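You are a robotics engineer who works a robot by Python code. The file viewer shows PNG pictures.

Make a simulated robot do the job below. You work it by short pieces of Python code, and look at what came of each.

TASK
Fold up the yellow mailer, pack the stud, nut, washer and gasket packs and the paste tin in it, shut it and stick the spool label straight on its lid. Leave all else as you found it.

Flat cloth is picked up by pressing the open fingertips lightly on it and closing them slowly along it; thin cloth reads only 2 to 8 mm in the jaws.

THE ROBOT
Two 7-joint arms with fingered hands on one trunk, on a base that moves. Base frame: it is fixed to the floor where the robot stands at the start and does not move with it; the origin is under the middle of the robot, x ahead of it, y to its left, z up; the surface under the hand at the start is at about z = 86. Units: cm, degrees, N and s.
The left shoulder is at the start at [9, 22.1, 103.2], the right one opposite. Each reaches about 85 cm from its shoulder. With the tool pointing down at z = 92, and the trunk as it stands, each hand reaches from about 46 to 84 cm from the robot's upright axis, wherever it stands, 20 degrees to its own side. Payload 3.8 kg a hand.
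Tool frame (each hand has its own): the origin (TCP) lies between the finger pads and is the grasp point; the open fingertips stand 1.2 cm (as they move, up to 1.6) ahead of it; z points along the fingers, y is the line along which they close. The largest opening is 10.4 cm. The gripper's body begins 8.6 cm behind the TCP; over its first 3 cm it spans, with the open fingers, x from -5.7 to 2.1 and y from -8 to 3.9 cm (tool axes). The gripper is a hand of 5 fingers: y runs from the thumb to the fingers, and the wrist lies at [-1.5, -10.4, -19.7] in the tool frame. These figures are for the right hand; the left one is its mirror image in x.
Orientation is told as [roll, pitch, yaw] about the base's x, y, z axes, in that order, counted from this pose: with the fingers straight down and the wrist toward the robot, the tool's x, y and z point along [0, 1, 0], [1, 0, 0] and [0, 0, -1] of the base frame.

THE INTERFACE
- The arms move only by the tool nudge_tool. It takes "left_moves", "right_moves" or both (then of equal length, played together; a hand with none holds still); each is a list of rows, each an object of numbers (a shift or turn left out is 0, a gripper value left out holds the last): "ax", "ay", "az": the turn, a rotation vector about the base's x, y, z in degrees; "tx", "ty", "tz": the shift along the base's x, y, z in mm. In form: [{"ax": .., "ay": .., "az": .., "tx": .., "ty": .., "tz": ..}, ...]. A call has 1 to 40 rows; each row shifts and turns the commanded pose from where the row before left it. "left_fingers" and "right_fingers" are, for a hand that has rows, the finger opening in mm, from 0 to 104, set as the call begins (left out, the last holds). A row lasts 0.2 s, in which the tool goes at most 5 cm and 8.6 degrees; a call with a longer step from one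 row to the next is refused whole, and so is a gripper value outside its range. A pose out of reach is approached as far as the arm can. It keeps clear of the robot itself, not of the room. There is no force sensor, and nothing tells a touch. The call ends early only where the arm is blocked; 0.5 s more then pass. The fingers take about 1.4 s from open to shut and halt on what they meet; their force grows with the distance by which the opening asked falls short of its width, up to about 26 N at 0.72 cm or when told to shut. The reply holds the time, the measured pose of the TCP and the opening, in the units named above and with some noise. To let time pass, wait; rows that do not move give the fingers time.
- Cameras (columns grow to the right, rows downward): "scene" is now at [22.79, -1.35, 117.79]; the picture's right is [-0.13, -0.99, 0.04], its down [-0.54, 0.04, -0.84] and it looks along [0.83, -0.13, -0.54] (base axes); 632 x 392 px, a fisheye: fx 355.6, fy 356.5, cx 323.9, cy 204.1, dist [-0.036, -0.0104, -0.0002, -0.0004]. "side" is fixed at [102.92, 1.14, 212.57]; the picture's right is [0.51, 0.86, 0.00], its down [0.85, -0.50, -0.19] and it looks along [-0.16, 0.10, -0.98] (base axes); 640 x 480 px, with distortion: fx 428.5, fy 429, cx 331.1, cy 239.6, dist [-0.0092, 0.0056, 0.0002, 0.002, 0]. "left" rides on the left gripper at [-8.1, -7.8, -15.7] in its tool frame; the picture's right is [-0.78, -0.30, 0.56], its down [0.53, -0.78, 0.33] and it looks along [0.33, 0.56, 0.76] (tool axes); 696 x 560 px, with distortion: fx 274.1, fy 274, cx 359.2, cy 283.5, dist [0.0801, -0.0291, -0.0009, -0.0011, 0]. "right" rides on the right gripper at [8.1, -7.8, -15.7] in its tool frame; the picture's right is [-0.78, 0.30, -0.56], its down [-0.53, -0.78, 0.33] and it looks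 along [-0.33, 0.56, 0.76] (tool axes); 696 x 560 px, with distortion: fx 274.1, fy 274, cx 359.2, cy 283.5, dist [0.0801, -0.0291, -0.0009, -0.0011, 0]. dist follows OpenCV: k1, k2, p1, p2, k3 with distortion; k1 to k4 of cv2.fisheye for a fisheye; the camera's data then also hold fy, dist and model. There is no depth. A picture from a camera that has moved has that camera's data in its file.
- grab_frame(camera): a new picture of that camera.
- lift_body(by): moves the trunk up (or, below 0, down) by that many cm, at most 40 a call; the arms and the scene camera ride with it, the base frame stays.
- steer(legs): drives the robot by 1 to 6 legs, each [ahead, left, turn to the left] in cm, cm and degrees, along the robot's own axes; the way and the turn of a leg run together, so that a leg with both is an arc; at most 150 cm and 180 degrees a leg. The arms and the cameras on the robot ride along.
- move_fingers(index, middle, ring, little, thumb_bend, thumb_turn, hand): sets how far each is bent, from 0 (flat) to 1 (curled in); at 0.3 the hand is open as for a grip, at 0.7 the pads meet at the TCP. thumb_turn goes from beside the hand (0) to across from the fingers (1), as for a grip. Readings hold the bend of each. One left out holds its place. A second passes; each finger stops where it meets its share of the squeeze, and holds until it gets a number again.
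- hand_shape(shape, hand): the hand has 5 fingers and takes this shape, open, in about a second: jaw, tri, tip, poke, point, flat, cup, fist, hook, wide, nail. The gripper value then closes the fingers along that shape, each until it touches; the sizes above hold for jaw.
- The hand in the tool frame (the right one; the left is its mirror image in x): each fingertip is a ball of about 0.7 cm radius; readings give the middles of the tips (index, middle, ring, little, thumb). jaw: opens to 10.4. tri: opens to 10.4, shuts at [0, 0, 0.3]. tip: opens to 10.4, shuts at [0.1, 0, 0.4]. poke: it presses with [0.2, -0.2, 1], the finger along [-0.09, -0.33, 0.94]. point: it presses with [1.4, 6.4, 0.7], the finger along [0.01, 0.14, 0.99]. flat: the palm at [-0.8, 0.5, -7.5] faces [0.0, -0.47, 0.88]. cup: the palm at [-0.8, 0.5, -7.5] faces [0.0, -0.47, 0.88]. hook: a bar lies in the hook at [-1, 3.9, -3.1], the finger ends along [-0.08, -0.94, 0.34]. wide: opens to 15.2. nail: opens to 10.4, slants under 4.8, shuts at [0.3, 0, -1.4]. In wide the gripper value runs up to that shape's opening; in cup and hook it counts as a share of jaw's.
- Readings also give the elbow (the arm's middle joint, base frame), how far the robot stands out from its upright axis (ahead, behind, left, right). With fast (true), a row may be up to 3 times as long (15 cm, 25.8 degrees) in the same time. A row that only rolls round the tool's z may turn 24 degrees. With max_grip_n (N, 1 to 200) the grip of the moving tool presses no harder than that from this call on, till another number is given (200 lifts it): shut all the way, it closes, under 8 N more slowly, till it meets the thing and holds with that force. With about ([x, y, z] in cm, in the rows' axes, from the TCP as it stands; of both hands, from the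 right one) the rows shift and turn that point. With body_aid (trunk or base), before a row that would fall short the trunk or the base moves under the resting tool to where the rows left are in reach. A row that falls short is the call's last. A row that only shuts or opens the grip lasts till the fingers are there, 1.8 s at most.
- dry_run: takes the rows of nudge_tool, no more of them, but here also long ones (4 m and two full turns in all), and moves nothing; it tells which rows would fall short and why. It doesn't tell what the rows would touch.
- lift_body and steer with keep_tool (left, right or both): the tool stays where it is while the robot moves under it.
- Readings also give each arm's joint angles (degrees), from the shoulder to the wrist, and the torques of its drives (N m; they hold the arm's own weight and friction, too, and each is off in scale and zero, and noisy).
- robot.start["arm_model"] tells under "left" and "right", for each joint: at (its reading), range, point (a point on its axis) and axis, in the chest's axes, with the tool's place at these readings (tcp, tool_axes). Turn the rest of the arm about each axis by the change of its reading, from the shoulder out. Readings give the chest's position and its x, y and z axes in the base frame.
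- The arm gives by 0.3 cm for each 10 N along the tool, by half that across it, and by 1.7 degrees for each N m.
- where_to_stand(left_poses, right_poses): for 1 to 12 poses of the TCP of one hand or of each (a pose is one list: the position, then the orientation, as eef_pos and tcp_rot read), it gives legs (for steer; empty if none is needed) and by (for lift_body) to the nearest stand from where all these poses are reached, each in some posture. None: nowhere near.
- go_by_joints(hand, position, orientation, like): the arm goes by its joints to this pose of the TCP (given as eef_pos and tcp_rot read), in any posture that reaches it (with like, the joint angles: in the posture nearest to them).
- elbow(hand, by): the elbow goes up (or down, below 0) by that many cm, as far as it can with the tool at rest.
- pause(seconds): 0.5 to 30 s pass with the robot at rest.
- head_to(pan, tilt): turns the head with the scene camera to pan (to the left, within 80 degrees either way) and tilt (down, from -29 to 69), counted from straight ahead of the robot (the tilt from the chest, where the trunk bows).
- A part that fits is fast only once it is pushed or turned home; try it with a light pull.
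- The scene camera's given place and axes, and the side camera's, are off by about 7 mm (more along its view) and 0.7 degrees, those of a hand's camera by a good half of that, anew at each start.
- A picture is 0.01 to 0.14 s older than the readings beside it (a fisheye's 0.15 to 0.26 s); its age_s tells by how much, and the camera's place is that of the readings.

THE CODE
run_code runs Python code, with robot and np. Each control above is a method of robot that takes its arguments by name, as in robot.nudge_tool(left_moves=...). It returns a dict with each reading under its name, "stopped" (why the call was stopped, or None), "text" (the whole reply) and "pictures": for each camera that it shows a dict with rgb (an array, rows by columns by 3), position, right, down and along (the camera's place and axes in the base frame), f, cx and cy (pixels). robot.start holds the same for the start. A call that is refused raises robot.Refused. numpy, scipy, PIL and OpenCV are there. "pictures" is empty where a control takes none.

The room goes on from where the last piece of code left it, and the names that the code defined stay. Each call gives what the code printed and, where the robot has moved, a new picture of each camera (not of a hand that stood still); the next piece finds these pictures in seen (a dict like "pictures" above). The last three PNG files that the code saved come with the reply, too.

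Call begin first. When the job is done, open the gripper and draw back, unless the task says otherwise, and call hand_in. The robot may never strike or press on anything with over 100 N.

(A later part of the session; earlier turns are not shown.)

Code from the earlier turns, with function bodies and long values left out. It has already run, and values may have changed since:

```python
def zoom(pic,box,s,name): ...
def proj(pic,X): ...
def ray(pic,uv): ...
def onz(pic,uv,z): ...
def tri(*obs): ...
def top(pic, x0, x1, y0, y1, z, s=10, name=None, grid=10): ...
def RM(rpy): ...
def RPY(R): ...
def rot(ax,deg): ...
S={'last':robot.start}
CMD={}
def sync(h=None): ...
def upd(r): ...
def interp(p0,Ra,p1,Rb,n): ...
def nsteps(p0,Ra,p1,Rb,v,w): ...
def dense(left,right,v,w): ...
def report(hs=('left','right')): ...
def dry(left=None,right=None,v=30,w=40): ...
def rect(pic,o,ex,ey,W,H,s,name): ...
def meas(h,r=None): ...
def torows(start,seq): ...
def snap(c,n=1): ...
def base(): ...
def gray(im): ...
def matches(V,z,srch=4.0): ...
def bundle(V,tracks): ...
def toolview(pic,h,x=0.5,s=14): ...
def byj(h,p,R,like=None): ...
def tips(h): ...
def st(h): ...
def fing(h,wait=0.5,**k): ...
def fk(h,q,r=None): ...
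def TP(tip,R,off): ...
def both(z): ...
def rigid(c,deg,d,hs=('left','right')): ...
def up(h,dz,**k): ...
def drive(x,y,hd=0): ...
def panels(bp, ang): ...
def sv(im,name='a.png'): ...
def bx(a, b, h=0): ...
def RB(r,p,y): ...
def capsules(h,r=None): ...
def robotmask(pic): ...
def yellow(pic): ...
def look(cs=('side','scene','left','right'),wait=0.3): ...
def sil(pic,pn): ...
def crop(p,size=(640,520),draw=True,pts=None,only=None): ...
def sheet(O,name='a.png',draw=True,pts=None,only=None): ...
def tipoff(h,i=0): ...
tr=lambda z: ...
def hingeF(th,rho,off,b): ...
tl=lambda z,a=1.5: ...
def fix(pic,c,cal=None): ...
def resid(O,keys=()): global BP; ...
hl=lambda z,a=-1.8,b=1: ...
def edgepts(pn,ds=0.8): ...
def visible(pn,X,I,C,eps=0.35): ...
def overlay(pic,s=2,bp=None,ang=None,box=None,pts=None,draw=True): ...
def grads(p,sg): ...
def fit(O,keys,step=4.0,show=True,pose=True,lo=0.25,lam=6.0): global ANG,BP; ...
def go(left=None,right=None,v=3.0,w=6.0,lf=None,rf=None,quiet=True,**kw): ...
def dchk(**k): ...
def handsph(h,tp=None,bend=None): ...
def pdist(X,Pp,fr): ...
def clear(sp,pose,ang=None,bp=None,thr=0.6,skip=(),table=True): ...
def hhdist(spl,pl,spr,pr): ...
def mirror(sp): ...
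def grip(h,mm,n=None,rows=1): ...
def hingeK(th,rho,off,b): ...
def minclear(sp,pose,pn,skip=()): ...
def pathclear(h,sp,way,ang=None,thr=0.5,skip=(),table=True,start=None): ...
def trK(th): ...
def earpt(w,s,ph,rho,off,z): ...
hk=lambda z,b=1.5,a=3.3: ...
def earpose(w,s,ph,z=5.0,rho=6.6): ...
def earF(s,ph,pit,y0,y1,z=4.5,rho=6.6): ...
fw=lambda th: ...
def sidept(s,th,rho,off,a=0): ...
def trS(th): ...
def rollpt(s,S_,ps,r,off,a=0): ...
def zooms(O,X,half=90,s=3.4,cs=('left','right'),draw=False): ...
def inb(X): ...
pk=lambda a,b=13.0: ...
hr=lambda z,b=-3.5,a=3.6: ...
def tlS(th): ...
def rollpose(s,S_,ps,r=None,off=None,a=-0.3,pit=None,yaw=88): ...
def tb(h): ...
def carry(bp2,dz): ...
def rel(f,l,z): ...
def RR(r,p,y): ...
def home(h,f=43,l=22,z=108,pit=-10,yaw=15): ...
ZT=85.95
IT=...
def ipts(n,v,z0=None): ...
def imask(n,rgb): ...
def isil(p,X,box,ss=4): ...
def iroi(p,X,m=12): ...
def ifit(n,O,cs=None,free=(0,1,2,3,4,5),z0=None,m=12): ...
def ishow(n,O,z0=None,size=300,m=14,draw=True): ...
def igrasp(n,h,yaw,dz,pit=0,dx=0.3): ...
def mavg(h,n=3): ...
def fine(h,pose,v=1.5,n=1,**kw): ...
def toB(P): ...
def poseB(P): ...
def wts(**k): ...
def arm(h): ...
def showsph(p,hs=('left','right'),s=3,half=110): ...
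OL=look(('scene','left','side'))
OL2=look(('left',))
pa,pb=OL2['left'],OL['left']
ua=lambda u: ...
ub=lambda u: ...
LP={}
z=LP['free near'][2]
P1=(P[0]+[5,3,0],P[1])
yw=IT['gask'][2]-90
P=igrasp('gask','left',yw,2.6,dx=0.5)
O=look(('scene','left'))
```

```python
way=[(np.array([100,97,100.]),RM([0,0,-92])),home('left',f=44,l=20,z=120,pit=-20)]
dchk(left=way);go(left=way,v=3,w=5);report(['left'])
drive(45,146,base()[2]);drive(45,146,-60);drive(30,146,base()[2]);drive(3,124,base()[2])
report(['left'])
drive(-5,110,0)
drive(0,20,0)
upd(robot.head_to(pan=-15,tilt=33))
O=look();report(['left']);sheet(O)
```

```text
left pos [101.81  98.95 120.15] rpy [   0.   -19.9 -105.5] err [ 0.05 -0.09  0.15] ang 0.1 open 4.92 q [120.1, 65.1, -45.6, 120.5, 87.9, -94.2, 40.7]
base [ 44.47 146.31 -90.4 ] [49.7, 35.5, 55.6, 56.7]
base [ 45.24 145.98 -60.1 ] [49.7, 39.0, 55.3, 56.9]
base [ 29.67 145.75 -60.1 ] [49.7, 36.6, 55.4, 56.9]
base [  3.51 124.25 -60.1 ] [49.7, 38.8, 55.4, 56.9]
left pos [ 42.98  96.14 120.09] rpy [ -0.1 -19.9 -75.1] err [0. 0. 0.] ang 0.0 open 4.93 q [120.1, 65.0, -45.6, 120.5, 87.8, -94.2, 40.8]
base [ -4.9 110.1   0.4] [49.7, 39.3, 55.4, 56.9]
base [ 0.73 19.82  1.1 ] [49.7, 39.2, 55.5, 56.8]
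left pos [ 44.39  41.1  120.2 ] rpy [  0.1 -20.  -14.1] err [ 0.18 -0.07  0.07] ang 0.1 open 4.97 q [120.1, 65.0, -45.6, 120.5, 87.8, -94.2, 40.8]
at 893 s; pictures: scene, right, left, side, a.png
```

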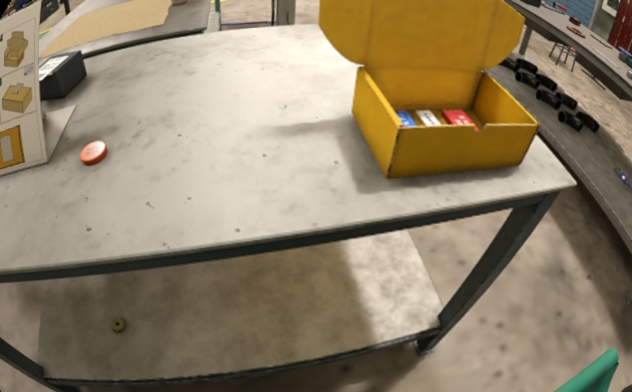

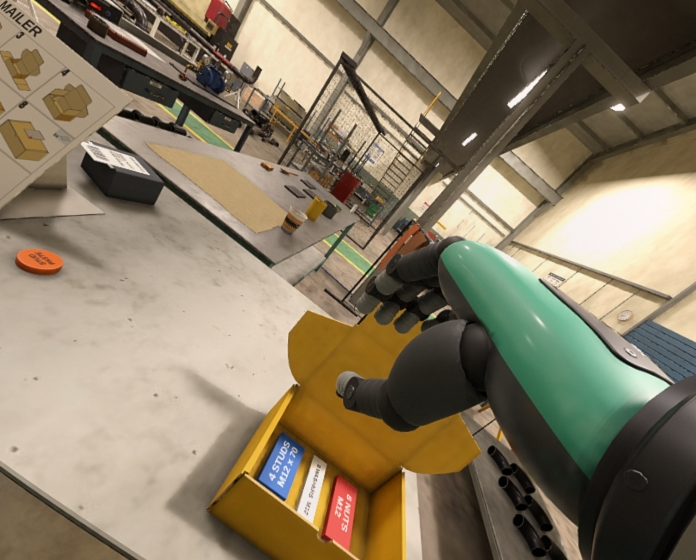

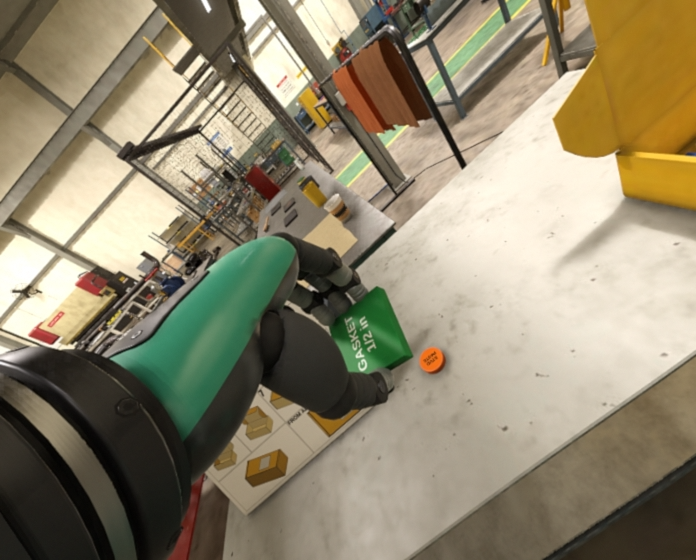

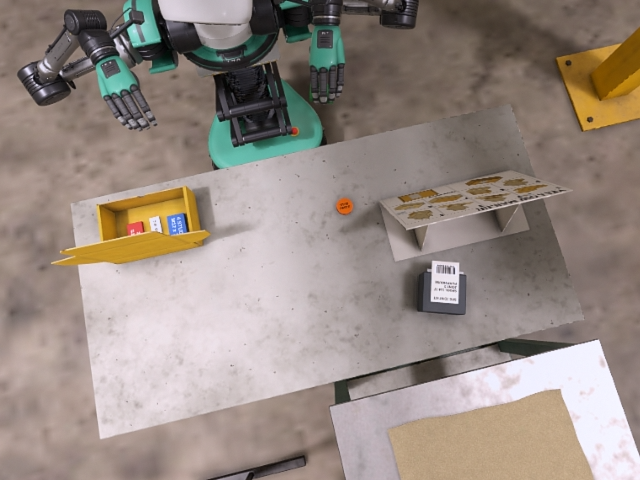

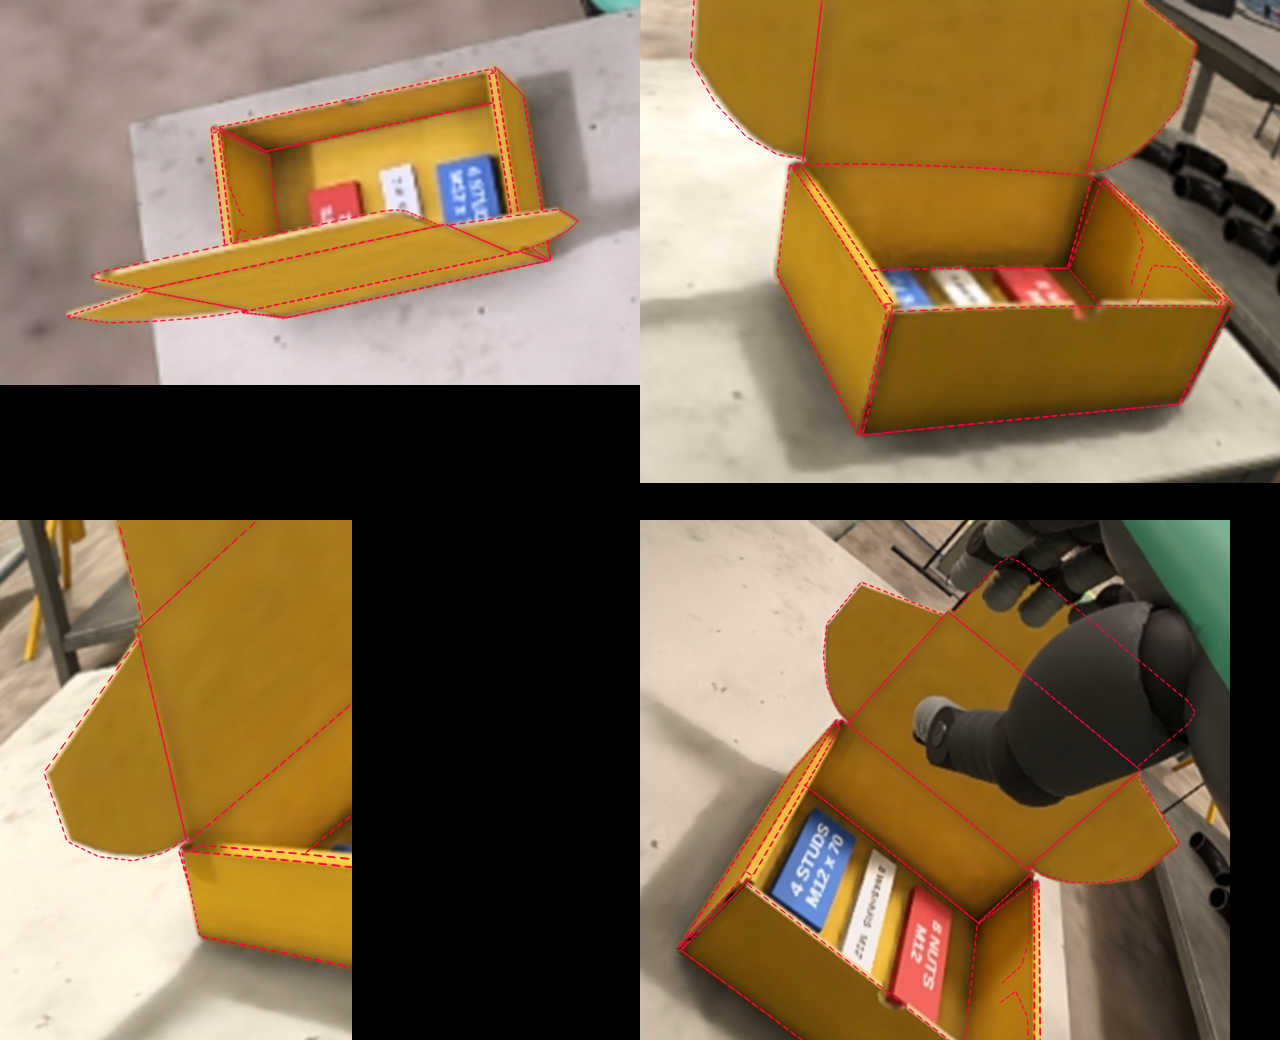

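```python
go(left=home('left',f=44,l=20,z=108,pit=-5,yaw=30),right=home('right',f=40,l=34,z=112,pit=-15),v=3,w=5)
drive(8,3,0)
O=look();resid(O,[])
for n,(a_,b_) in dict(stud=(1.6,6.1),nut=(1.5,-5.4)).items():
    IT[n][:3]=[*bx(a_,b_)[:2],0]
spl=handsph('left')
way=[(bx(-2,10,16),RB(0,0,-80)),(bx(0.8,5.4,12),RB(0,0,-90)),(bx(1.0,5.4,4.2),RB(0,0,-90))]
print(pathclear('left',spl,way,thr=1.5));dchk(left=way);print(hhdist(spl,way[1],handsph('right'),meas('right')))
go(left=way[:2],v=3,w=6);fine('left',way[2],v=1.5)
O=look();sv(zooms(O,meas('left')[0],half=90,s=3.4,cs=('scene','left')),'a.png');report(['left'])
```

```text
base [ 7.73  3.56 -0.6 ] [50.9, 36.4, 56.7, 57.7]
BP [ 58.61 -13.71  -0.9 ] {'F': 90.5, 'K': 85.0, 'L': 2.2, 'Kr': 90, 'T': 0, 'Fr': 90, 'Sr': 88.0, 'Ir': 180, 'Kl': 91.0, 'Fl': 93.5, 'Sl': 88.8, 'Il': 180}
BP [ 58.61 -13.71  -1.46] {'F': 90.5, 'K': 85.0, 'L': 2.2, 'Kr': 90, 'T': 0, 'Fr': 90, 'Sr': 88.0, 'Ir': 180, 'Kl': 91.0, 'Fl': 93.5, 'Sl': 88.8, 'Il': 180}
{}
19.3
fine err [ 0.08 -0.15 -0.03]
left pos [59.78 -8.49 90.23] rpy [  0.    0.2 -90.6] err [ 0.17 -0.29  0.09] ang 0.4 open 4.9 q [95.5, 13.1, -69.6, 80.3, 93.9, -73.1, -26.8]
at 906 s; pictures: scene, right, left, side, a.png
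```

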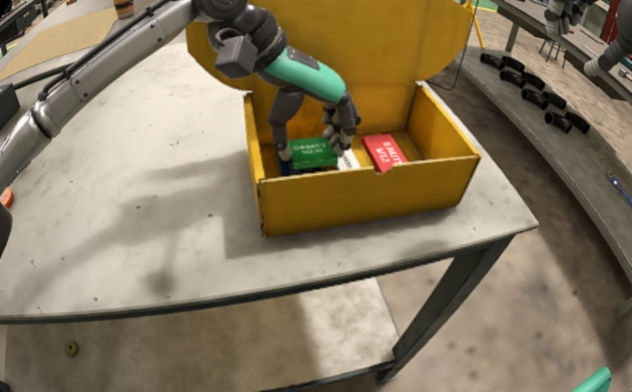

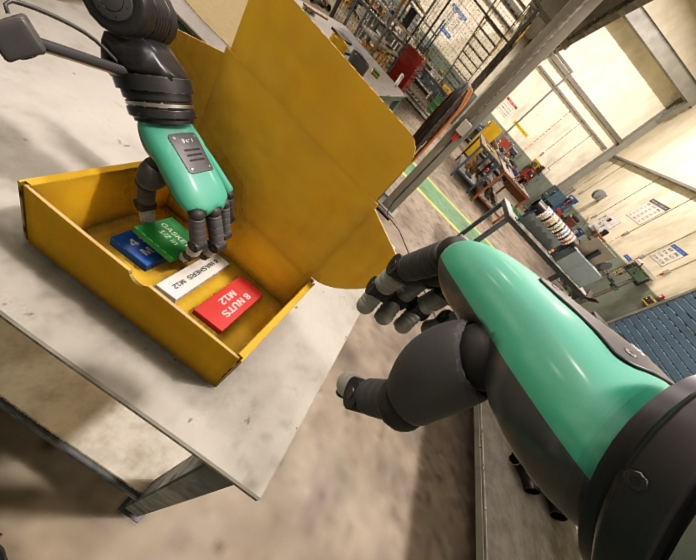

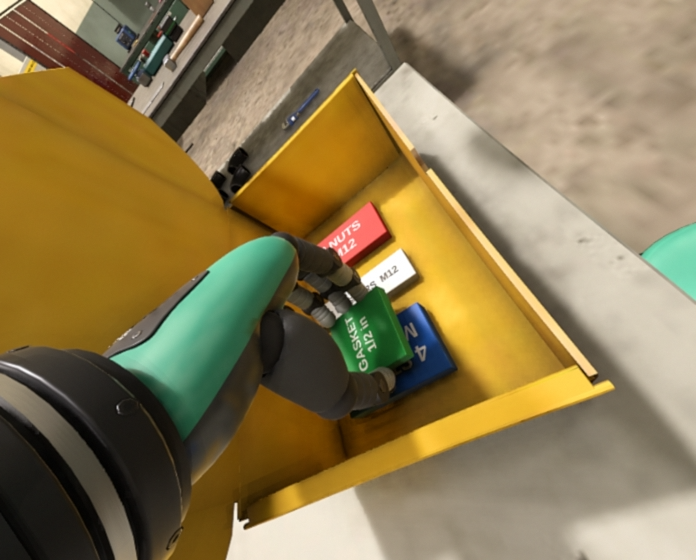

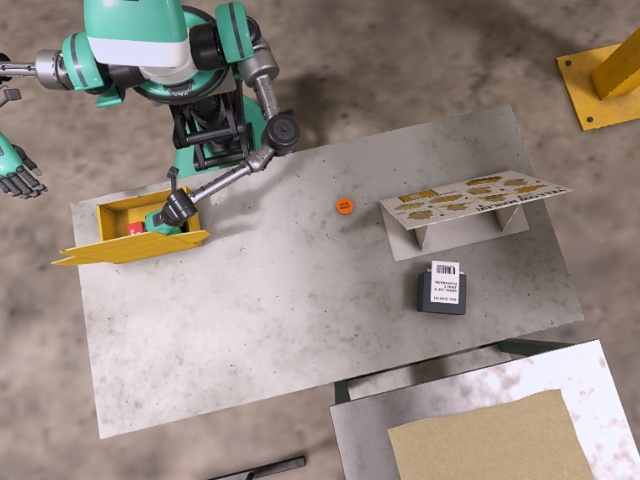

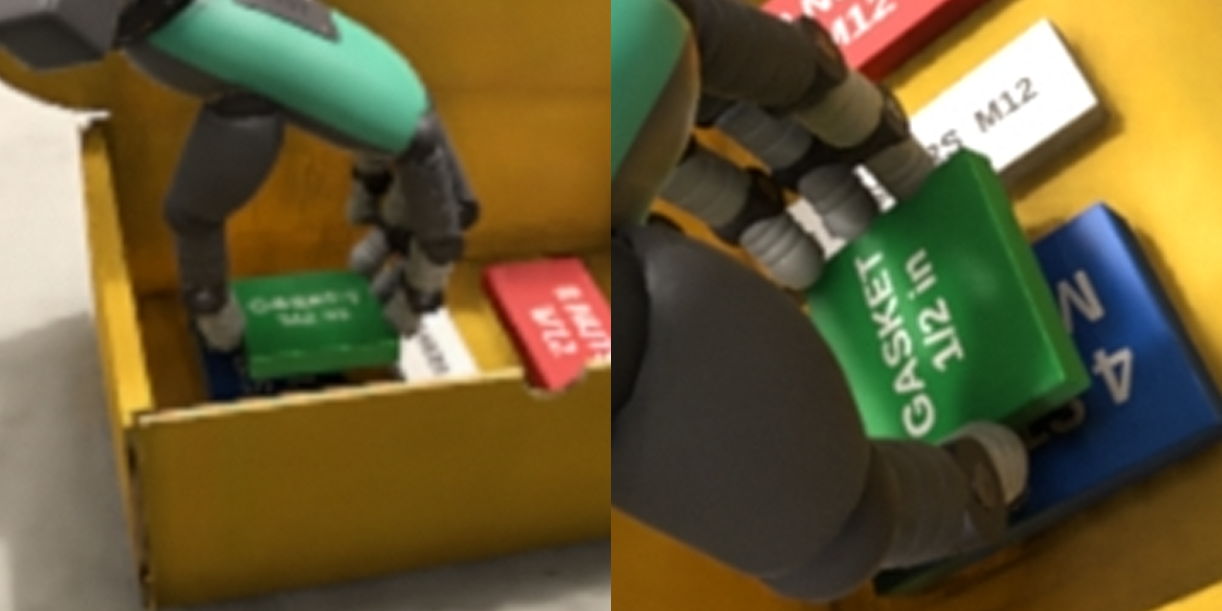

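```python
go(left=(CMD['left'][0]+[0,0.6,-1.5],CMD['left'][1]),v=0.6)
print(inb(mavg('left',1)))
grip('left',58,rows=2);grip('left',65,rows=2)
go(left=(CMD['left'][0]+[0,0,3],CMD['left'][1]),v=1)
go(left=[(bx(0.5,5.5,11),RB(0,0,-90)),(bx(-2,9,17),RB(0,0,-80))],v=2.5)
O=look();fit(O,[],show=False);sheet(O)
P=igrasp('tin','left',-25,7);P1=(P[0]+[-2,5,0],P[1])
way=[(np.array([52,15,104.]),RM([0,0,-50])),(np.array([58,38,100.]),RM([0,0,-25]))]
print(pathclear('left',handsph('left'),way,thr=2));dchk(left=way+[igrasp('tin','left',-25,6),igrasp('tin','left',-25,1.2)])
go(left=way,v=3.5,w=7,lf=70);arm('left')
upd(robot.head_to(pan=25,tilt=33))
O=look(('side','scene','left'));ifit('tin',O,cs=('scene','left'));sv(ishow('tin',O,size=400,m=30),'b.png')
```

```text
left pos [59.64 -8.01 89.4 ] rpy [  0.7  -0.4 -90.7] err [ 0.03 -0.41  0.76] ang 0.8 open 4.9 q [94.9, 14.8, -70.8, 82.0, 94.2, -71.1, -27.4]
[0.94 5.72 3.34]
left open 5.79 [0.47, 0.47, 0.5, 0.51, 0.49, 1.0] [[-0.67, 3.66, 0.42], [1.09, 3.77, 0.48], [2.76, 3.44, -0.05], [4.12, 3.36, -1.27], [-0.03, -3.68, 0.34]]
left open 6.49 [0.45, 0.45, 0.45, 0.45, 0.45, 0.99] [[-0.64, 3.87, 0.38], [1.06, 4.06, 0.45], [2.9, 3.99, 0.03], [4.18, 4.2, -1.22], [0.02, -4.16, 0.3]]
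BP [ 58.54 -13.64  -0.67] {'F': 90.5, 'K': 85.0, 'L': 2.2, 'Kr': 90, 'T': 0, 'Fr': 90, 'Sr': 88.0, 'Ir': 180, 'Kl': 91.0, 'Fl': 93.5, 'Sl': 88.8, 'Il': 180}
{}
left shoulder [ 15.9  25.3 105.2] elbow [ 21.1  54.1 106. ] wrist [ 49.2  43.6 119.7]
tin [64.66, 43.4, 0.0, 5.03, 5.0, 1.14] loss 5.16 2
at 919 s; pictures: scene, left, side, a.png, b.png
```

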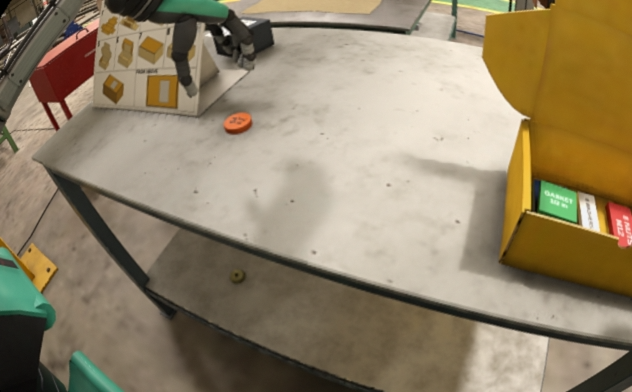

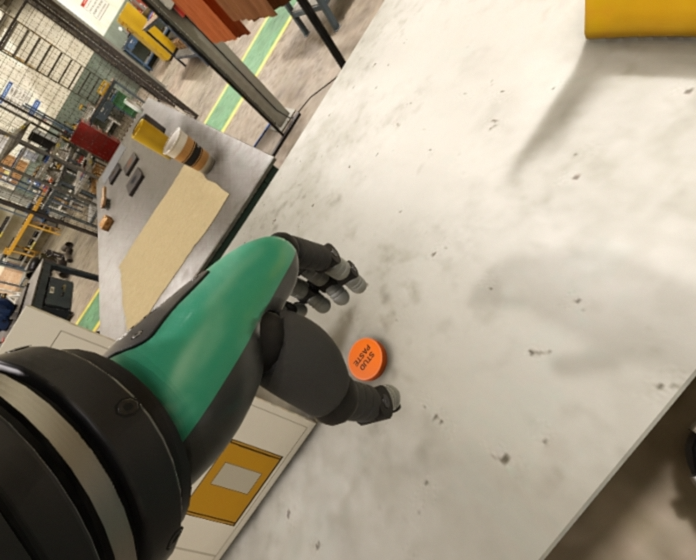

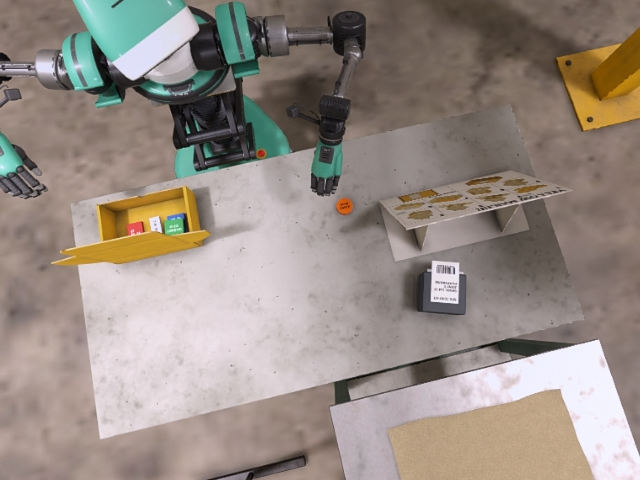

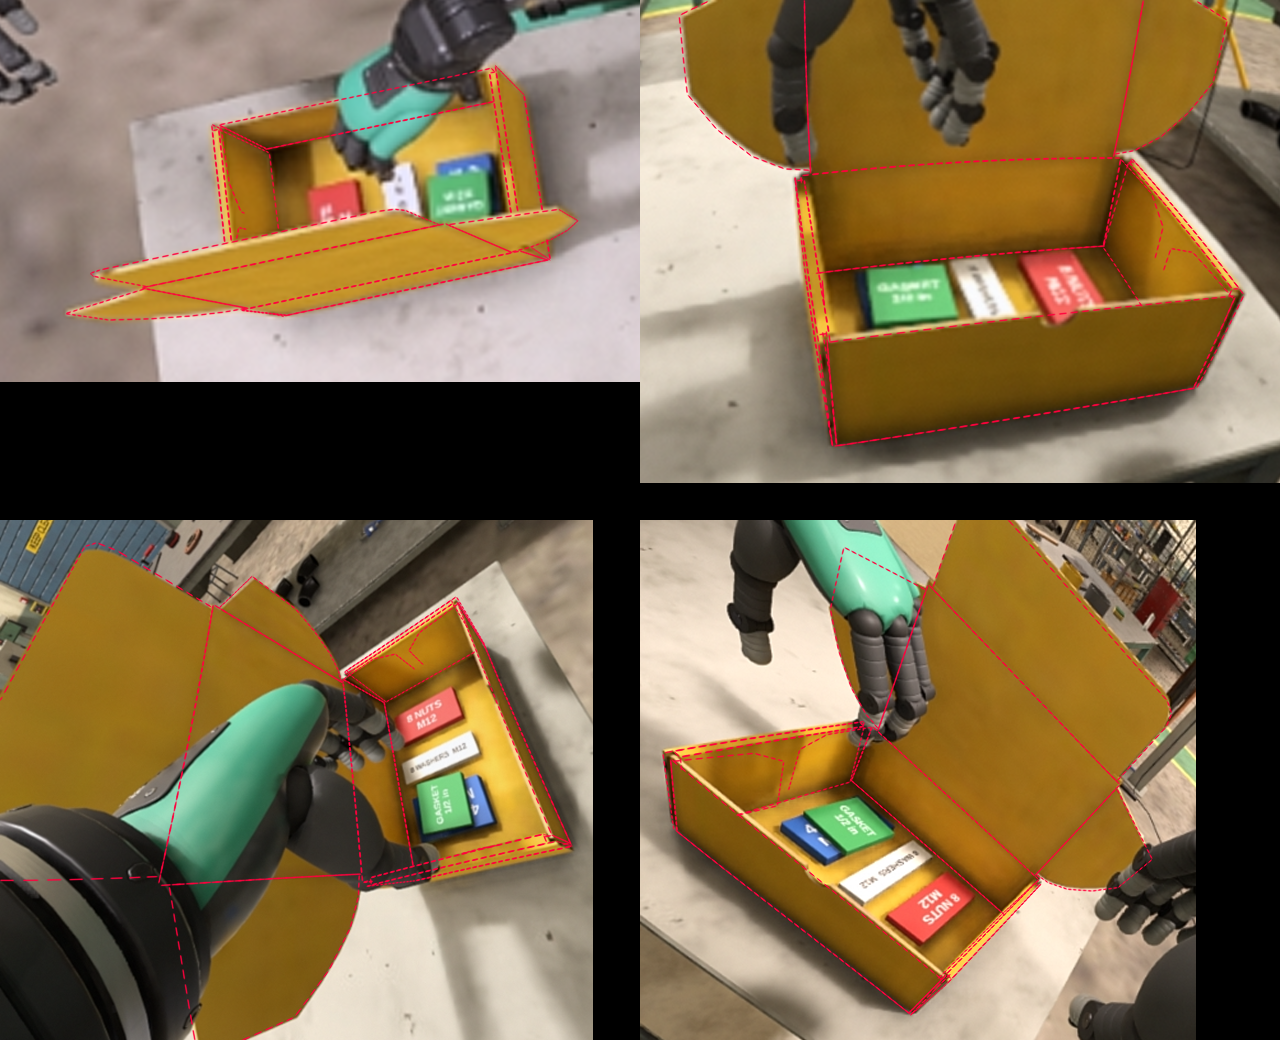

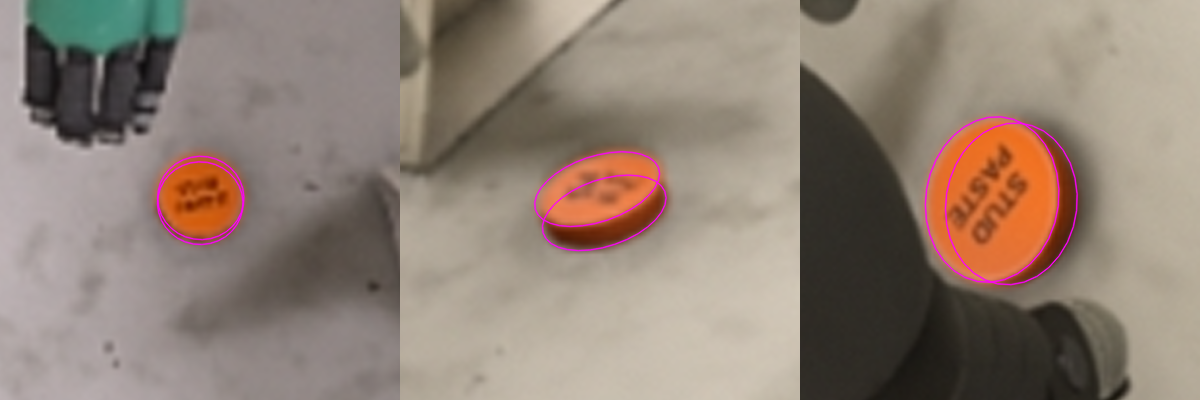

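```python
yw=-12
go(left=igrasp('tin','left',yw,6,dx=0.15),v=2.5,lf=68)
P=igrasp('tin','left',yw,2.6,dx=0.15);d=fine('left',P)
go(left=(CMD['left'][0]-[0,0,1.35],P[1]),v=0.6)
print(mavg('left',2)-[0,0,ZT]);report(['left'])
grip('left',54,n=12,rows=2);grip('left',33,rows=4)
go(left=(CMD['left'][0]+[0,0,3],P[1]),v=0.8)
O=look(('scene','left'));sv(ishow('tin',O,size=500,m=40,draw=False),'a.png');report(['left'])
```

```text
fine err [-0.11  0.12 -0.17]
[64.46 43.19  1.34]
left pos [64.46 43.19 87.29] rpy [  0.2  -0.1 -12. ] err [-0.05 -0.11  0.19] ang 0.2 open 6.72 q [83.6, 82.2, -64.6, 100.5, 83.9, -58.1, 6.7]
left open 5.38 [0.49, 0.5, 0.49, 0.49, 0.5, 1.0] [[-0.55, 3.42, 0.34], [1.09, 3.4, 0.29], [2.81, 3.49, 0.01], [4.3, 3.67, -1.18], [-0.01, -3.5, 0.31]]
left open 3.34 [0.59, 0.57, 0.57, 0.57, 0.57, 1.0] [[-0.62, 2.19, 0.28], [1.12, 2.44, 0.36], [2.78, 2.4, -0.05], [4.26, 2.76, -1.15], [0.03, -2.19, 0.25]]
left pos [64.59 43.33 90.09] rpy [  0.    0.2 -12. ] err [ 0.09  0.02 -0.01] ang 0.2 open 3.24 q [85.9, 81.4, -62.1, 99.7, 85.0, -62.8, 6.1]
at 930 s; pictures: scene, left, side, a.png
```

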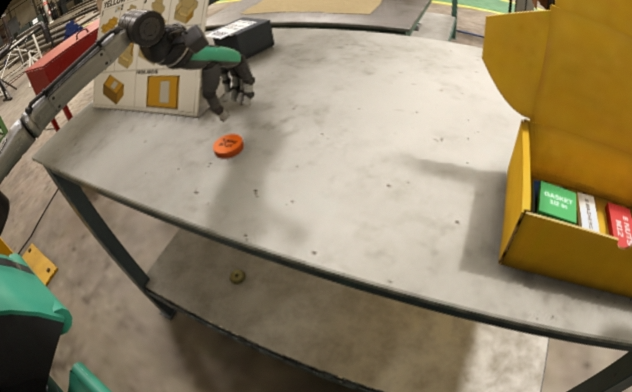

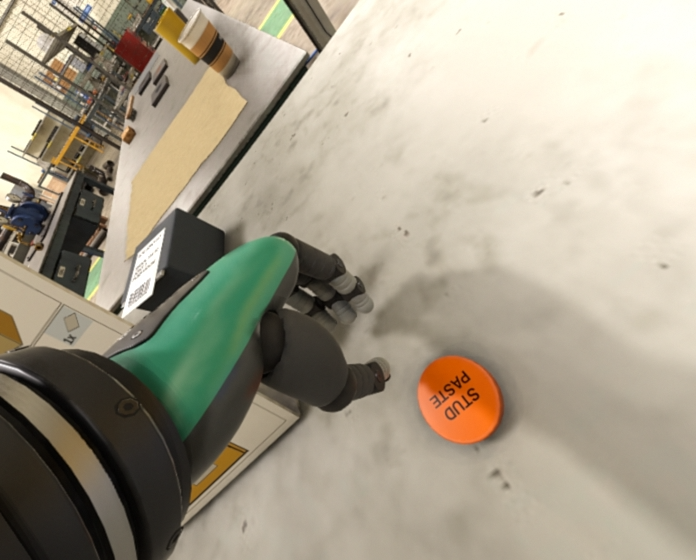

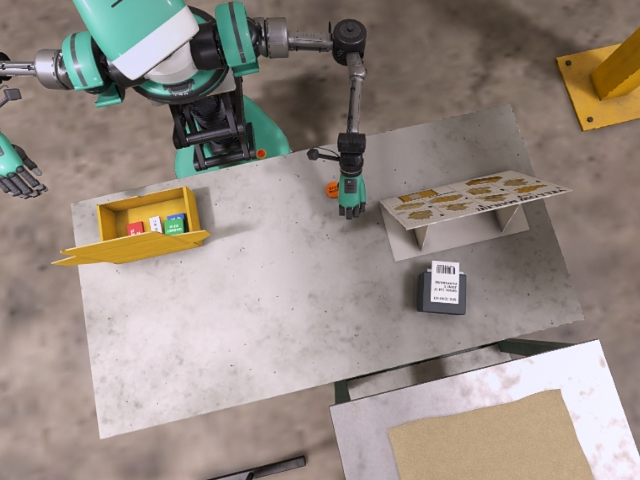

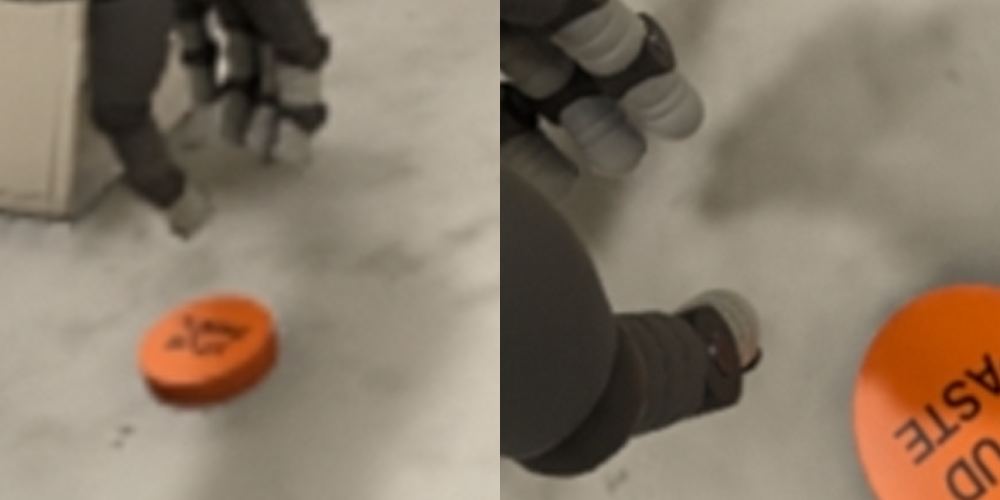

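```python
go(left=(CMD['left'][0]+[-2,0,3],CMD['left'][1]),v=2)
upd(robot.hand_shape(shape='tri',hand='left'));grip('left',66,n=200,rows=2)
O=look(('side','scene','left'))
IT['tin'][:2]=onz(O['scene'],np.array([228,145.]),ZT+0.8)[0][:2].tolist();print(IT['tin'])
ifit('tin',O,cs=('left',),free=(0,1));sv(ishow('tin',O,size=400,m=30),'b.png')
print(S['last']['left_fingertips'])
```

```text
left open 6.74 [0.44, 0.45, 0.95, 0.96, 0.44, 0.99] [[-0.82, 4.01, 0.43], [0.88, 4.08, 0.44], [2.54, -0.62, -5.49], [3.61, -0.76, -6.16], [0.01, -4.12, 0.3]]
[58.78306164326776, 41.05248980765291, 0.0, 5.03, 5.0, 1.14]
tin [58.8, 41.27, 0.0, 5.03, 5.0, 1.14] loss 5.72 1
[[-0.82, 4.01, 0.43], [0.88, 4.08, 0.44], [2.54, -0.62, -5.49], [3.61, -0.76, -6.16], [0.01, -4.12, 0.3]]
at 934 s; pictures: scene, left, side, b.png
```

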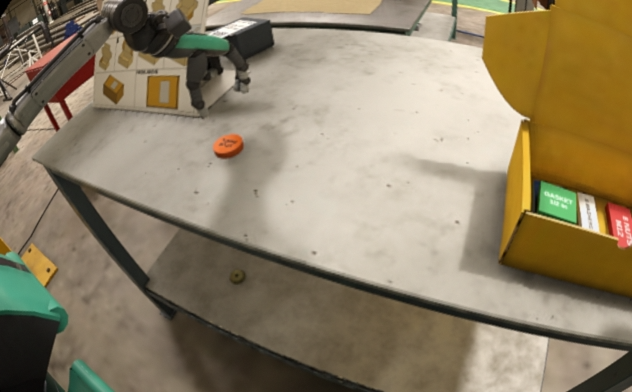

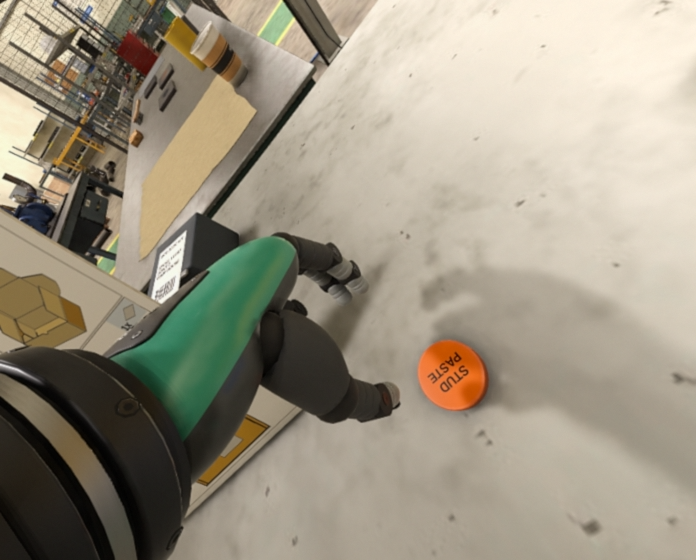

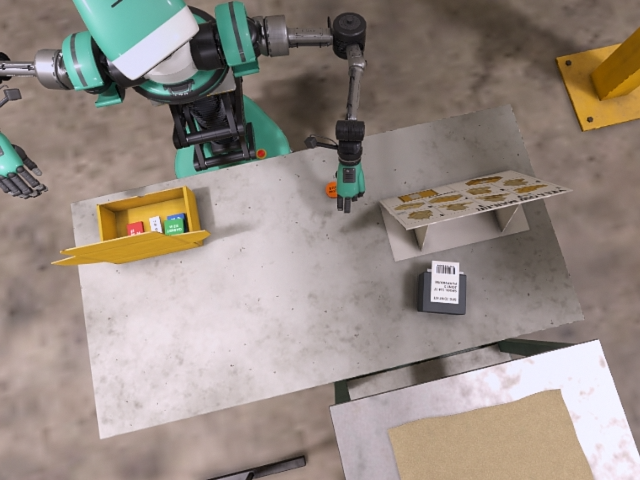

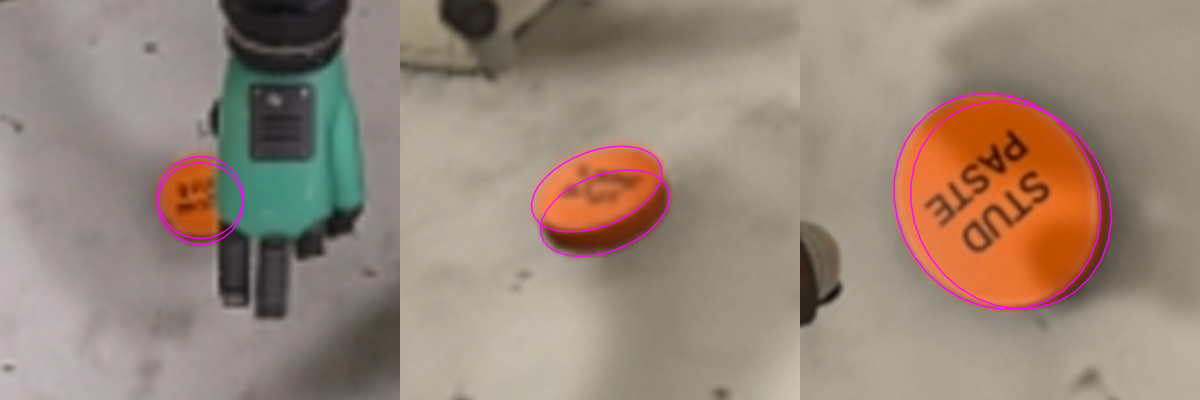

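```python
yw=-12
go(left=igrasp('tin','left',yw,6,dx=0.0,pit=-1.5),v=2.5)
P=igrasp('tin','left',yw,2.6,dx=0.0,pit=-1.5);d=fine('left',P)
go(left=(CMD['left'][0]-[0,0,1.45],P[1]),v=0.6)
pm=mavg('left',3);print(pm-[0,0,ZT]);report(['left'])
grip('left',58,n=5,rows=3)
O=look(('scene','left'));sv(ishow('tin',O,size=600,m=30,draw=True),'a.png')
print(meas('left')[1].T@(np.array([*IT['tin'][:2],ZT+0.6])-meas('left')[0]))
```

```text
fine err [-0.08 -0.1  -0.05]
[58.73 41.22  1.25]
left pos [58.73 41.22 87.2 ] rpy [ -0.1  -1.1 -12. ] err [ 0.05 -0.15  0.2 ] ang 0.4 open 6.68 q [80.3, 94.1, -64.2, 115.7, 84.4, -53.1, 12.7]
left open 5.81 [0.48, 0.48, 0.95, 0.96, 0.48, 1.0] [[-0.8, 3.64, 0.4], [0.89, 3.6, 0.38], [2.52, -0.82, -5.61], [3.61, -0.76, -6.16], [0.07, -3.69, 0.26]]
[0.04 0.02 0.67]
at 942 s; pictures: scene, left, side, a.png
```

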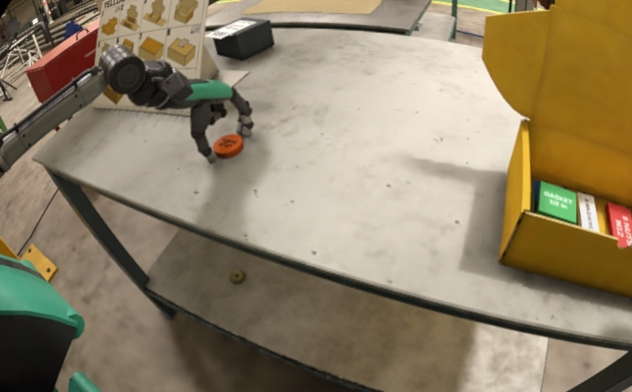

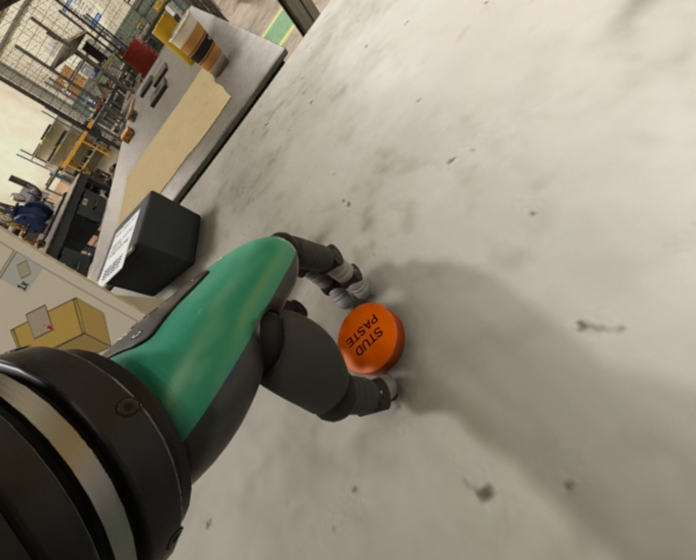

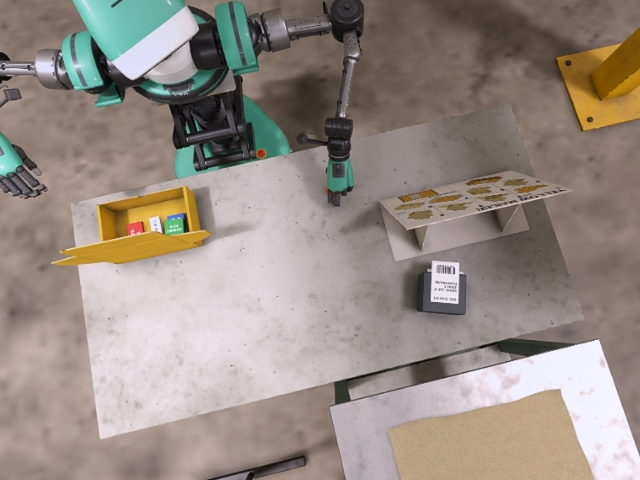

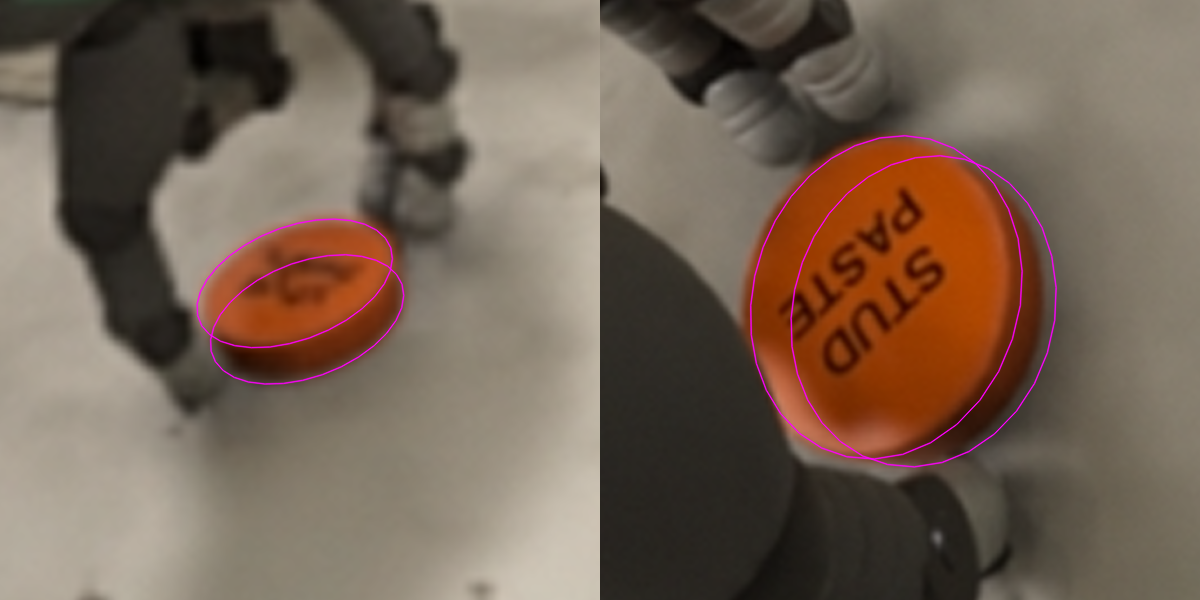

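```python
grip('left',50,n=5,rows=3);grip('left',42,n=5,rows=4)
go(left=(CMD['left'][0]+[0,0,3],P[1]),v=0.6)
O=look(('scene','left'));sv(ishow('tin',O,size=500,m=40,draw=False),'a.png');report(['left'])
```

```text
left open 5.0 [0.51, 0.51, 0.95, 0.96, 0.5, 1.0] [[-0.88, 3.25, 0.44], [0.9, 3.23, 0.37], [2.43, -0.7, -5.43], [3.61, -0.76, -6.16], [0.04, -3.35, 0.37]]
left open 4.42 [0.54, 0.54, 1.0, 1.0, 0.53, 1.0] [[-0.9, 2.76, 0.37], [0.88, 2.96, 0.35], [2.48, -0.74, -6.27], [3.59, -0.62, -6.82], [0.03, -2.99, 0.34]]
left pos [58.85 41.34 90.02] rpy [  0.   -1.2 -11.9] err [ 0.17 -0.03  0.02] ang 0.3 open 4.42 q [82.1, 93.8, -61.2, 115.3, 86.6, -57.4, 12.0]
at 947 s; pictures: scene, left, side, a.png
```

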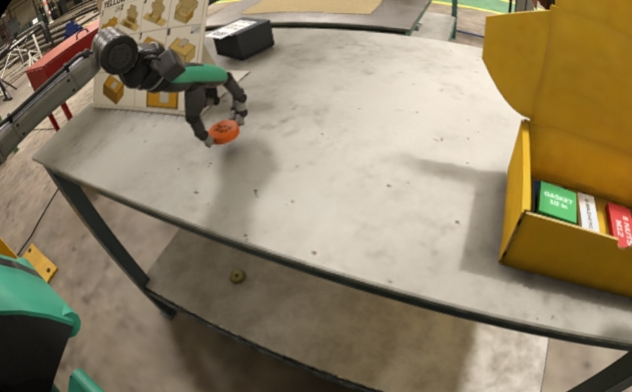

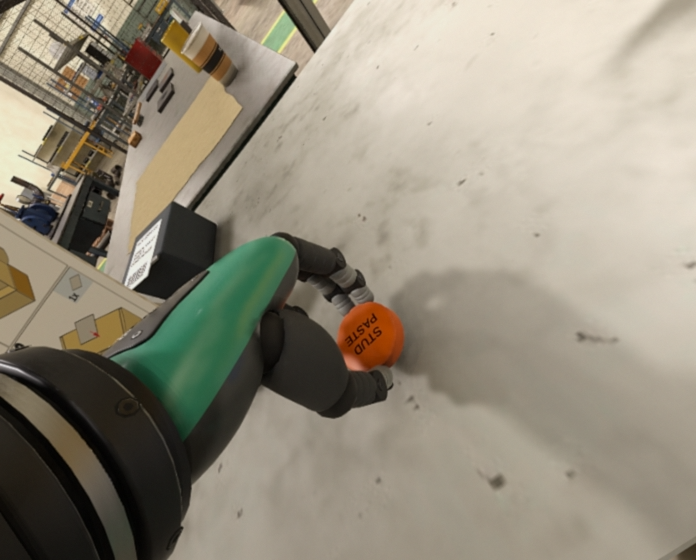

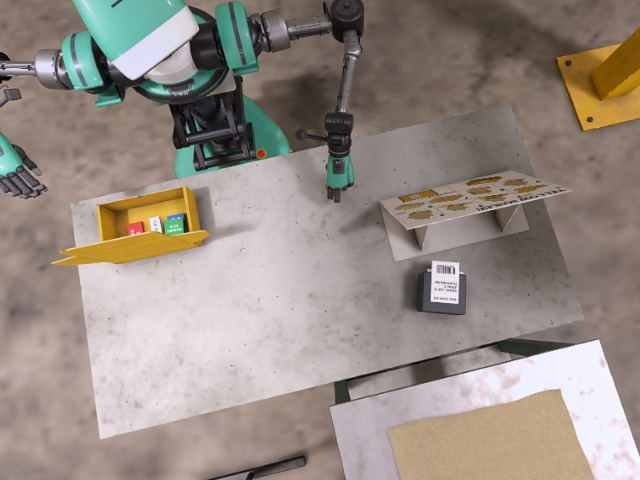

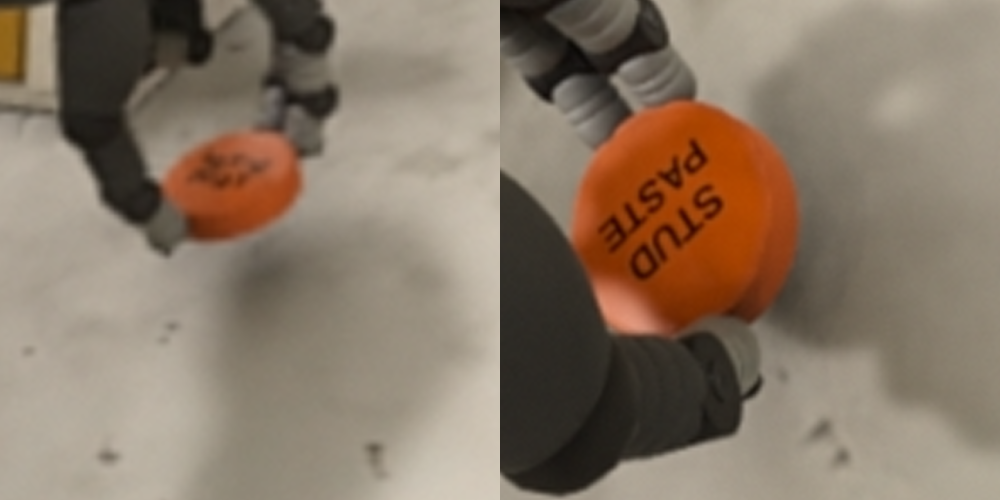

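```python
spl=handsph('left')
way=[(np.array([57,16,91.]),RM([0,-1,-55])),(np.array([56,10,100.]),RM([0,-1,-70])),(bx(0,0,14),RB(0,-1,-85)),(bx(1.0,-4.7,10),RB(0,-1,-85)),(bx(1.2,-4.7,4.2),RB(0,-1,-85))]
print(pathclear('left',spl,way,thr=1.8));dchk(left=way);print(hhdist(spl,way[3],handsph('right'),meas('right')))
upd(robot.head_to(pan=-15,tilt=33))
go(left=way[:4],v=2.5,w=5);fine('left',way[4],v=1.5)
O=look();sv(zooms(O,meas('left')[0],half=80,s=3.8,cs=('right','left')),'a.png');report(['left'])
```

```text
{(4, 'Kr:mid'): 1.5, (4, 'Mr:idx'): 1.7, (4, 'Mr:mid'): 1.5, (4, 'Ir:idx'): 1.6, (4, 'Ir:mid'): 1.4}
12.9
fine err [-0.02  0.09 -0.12]
left pos [ 59.65 -18.27  90.13] rpy [ -0.1  -0.9 -85.9] err [ 0.13 -0.1   0.03] ang 0.3 open 4.37 q [108.6, -1.4, -87.4, 65.6, 106.0, -58.2, -22.0]
at 960 s; pictures: scene, left, side, a.png
```

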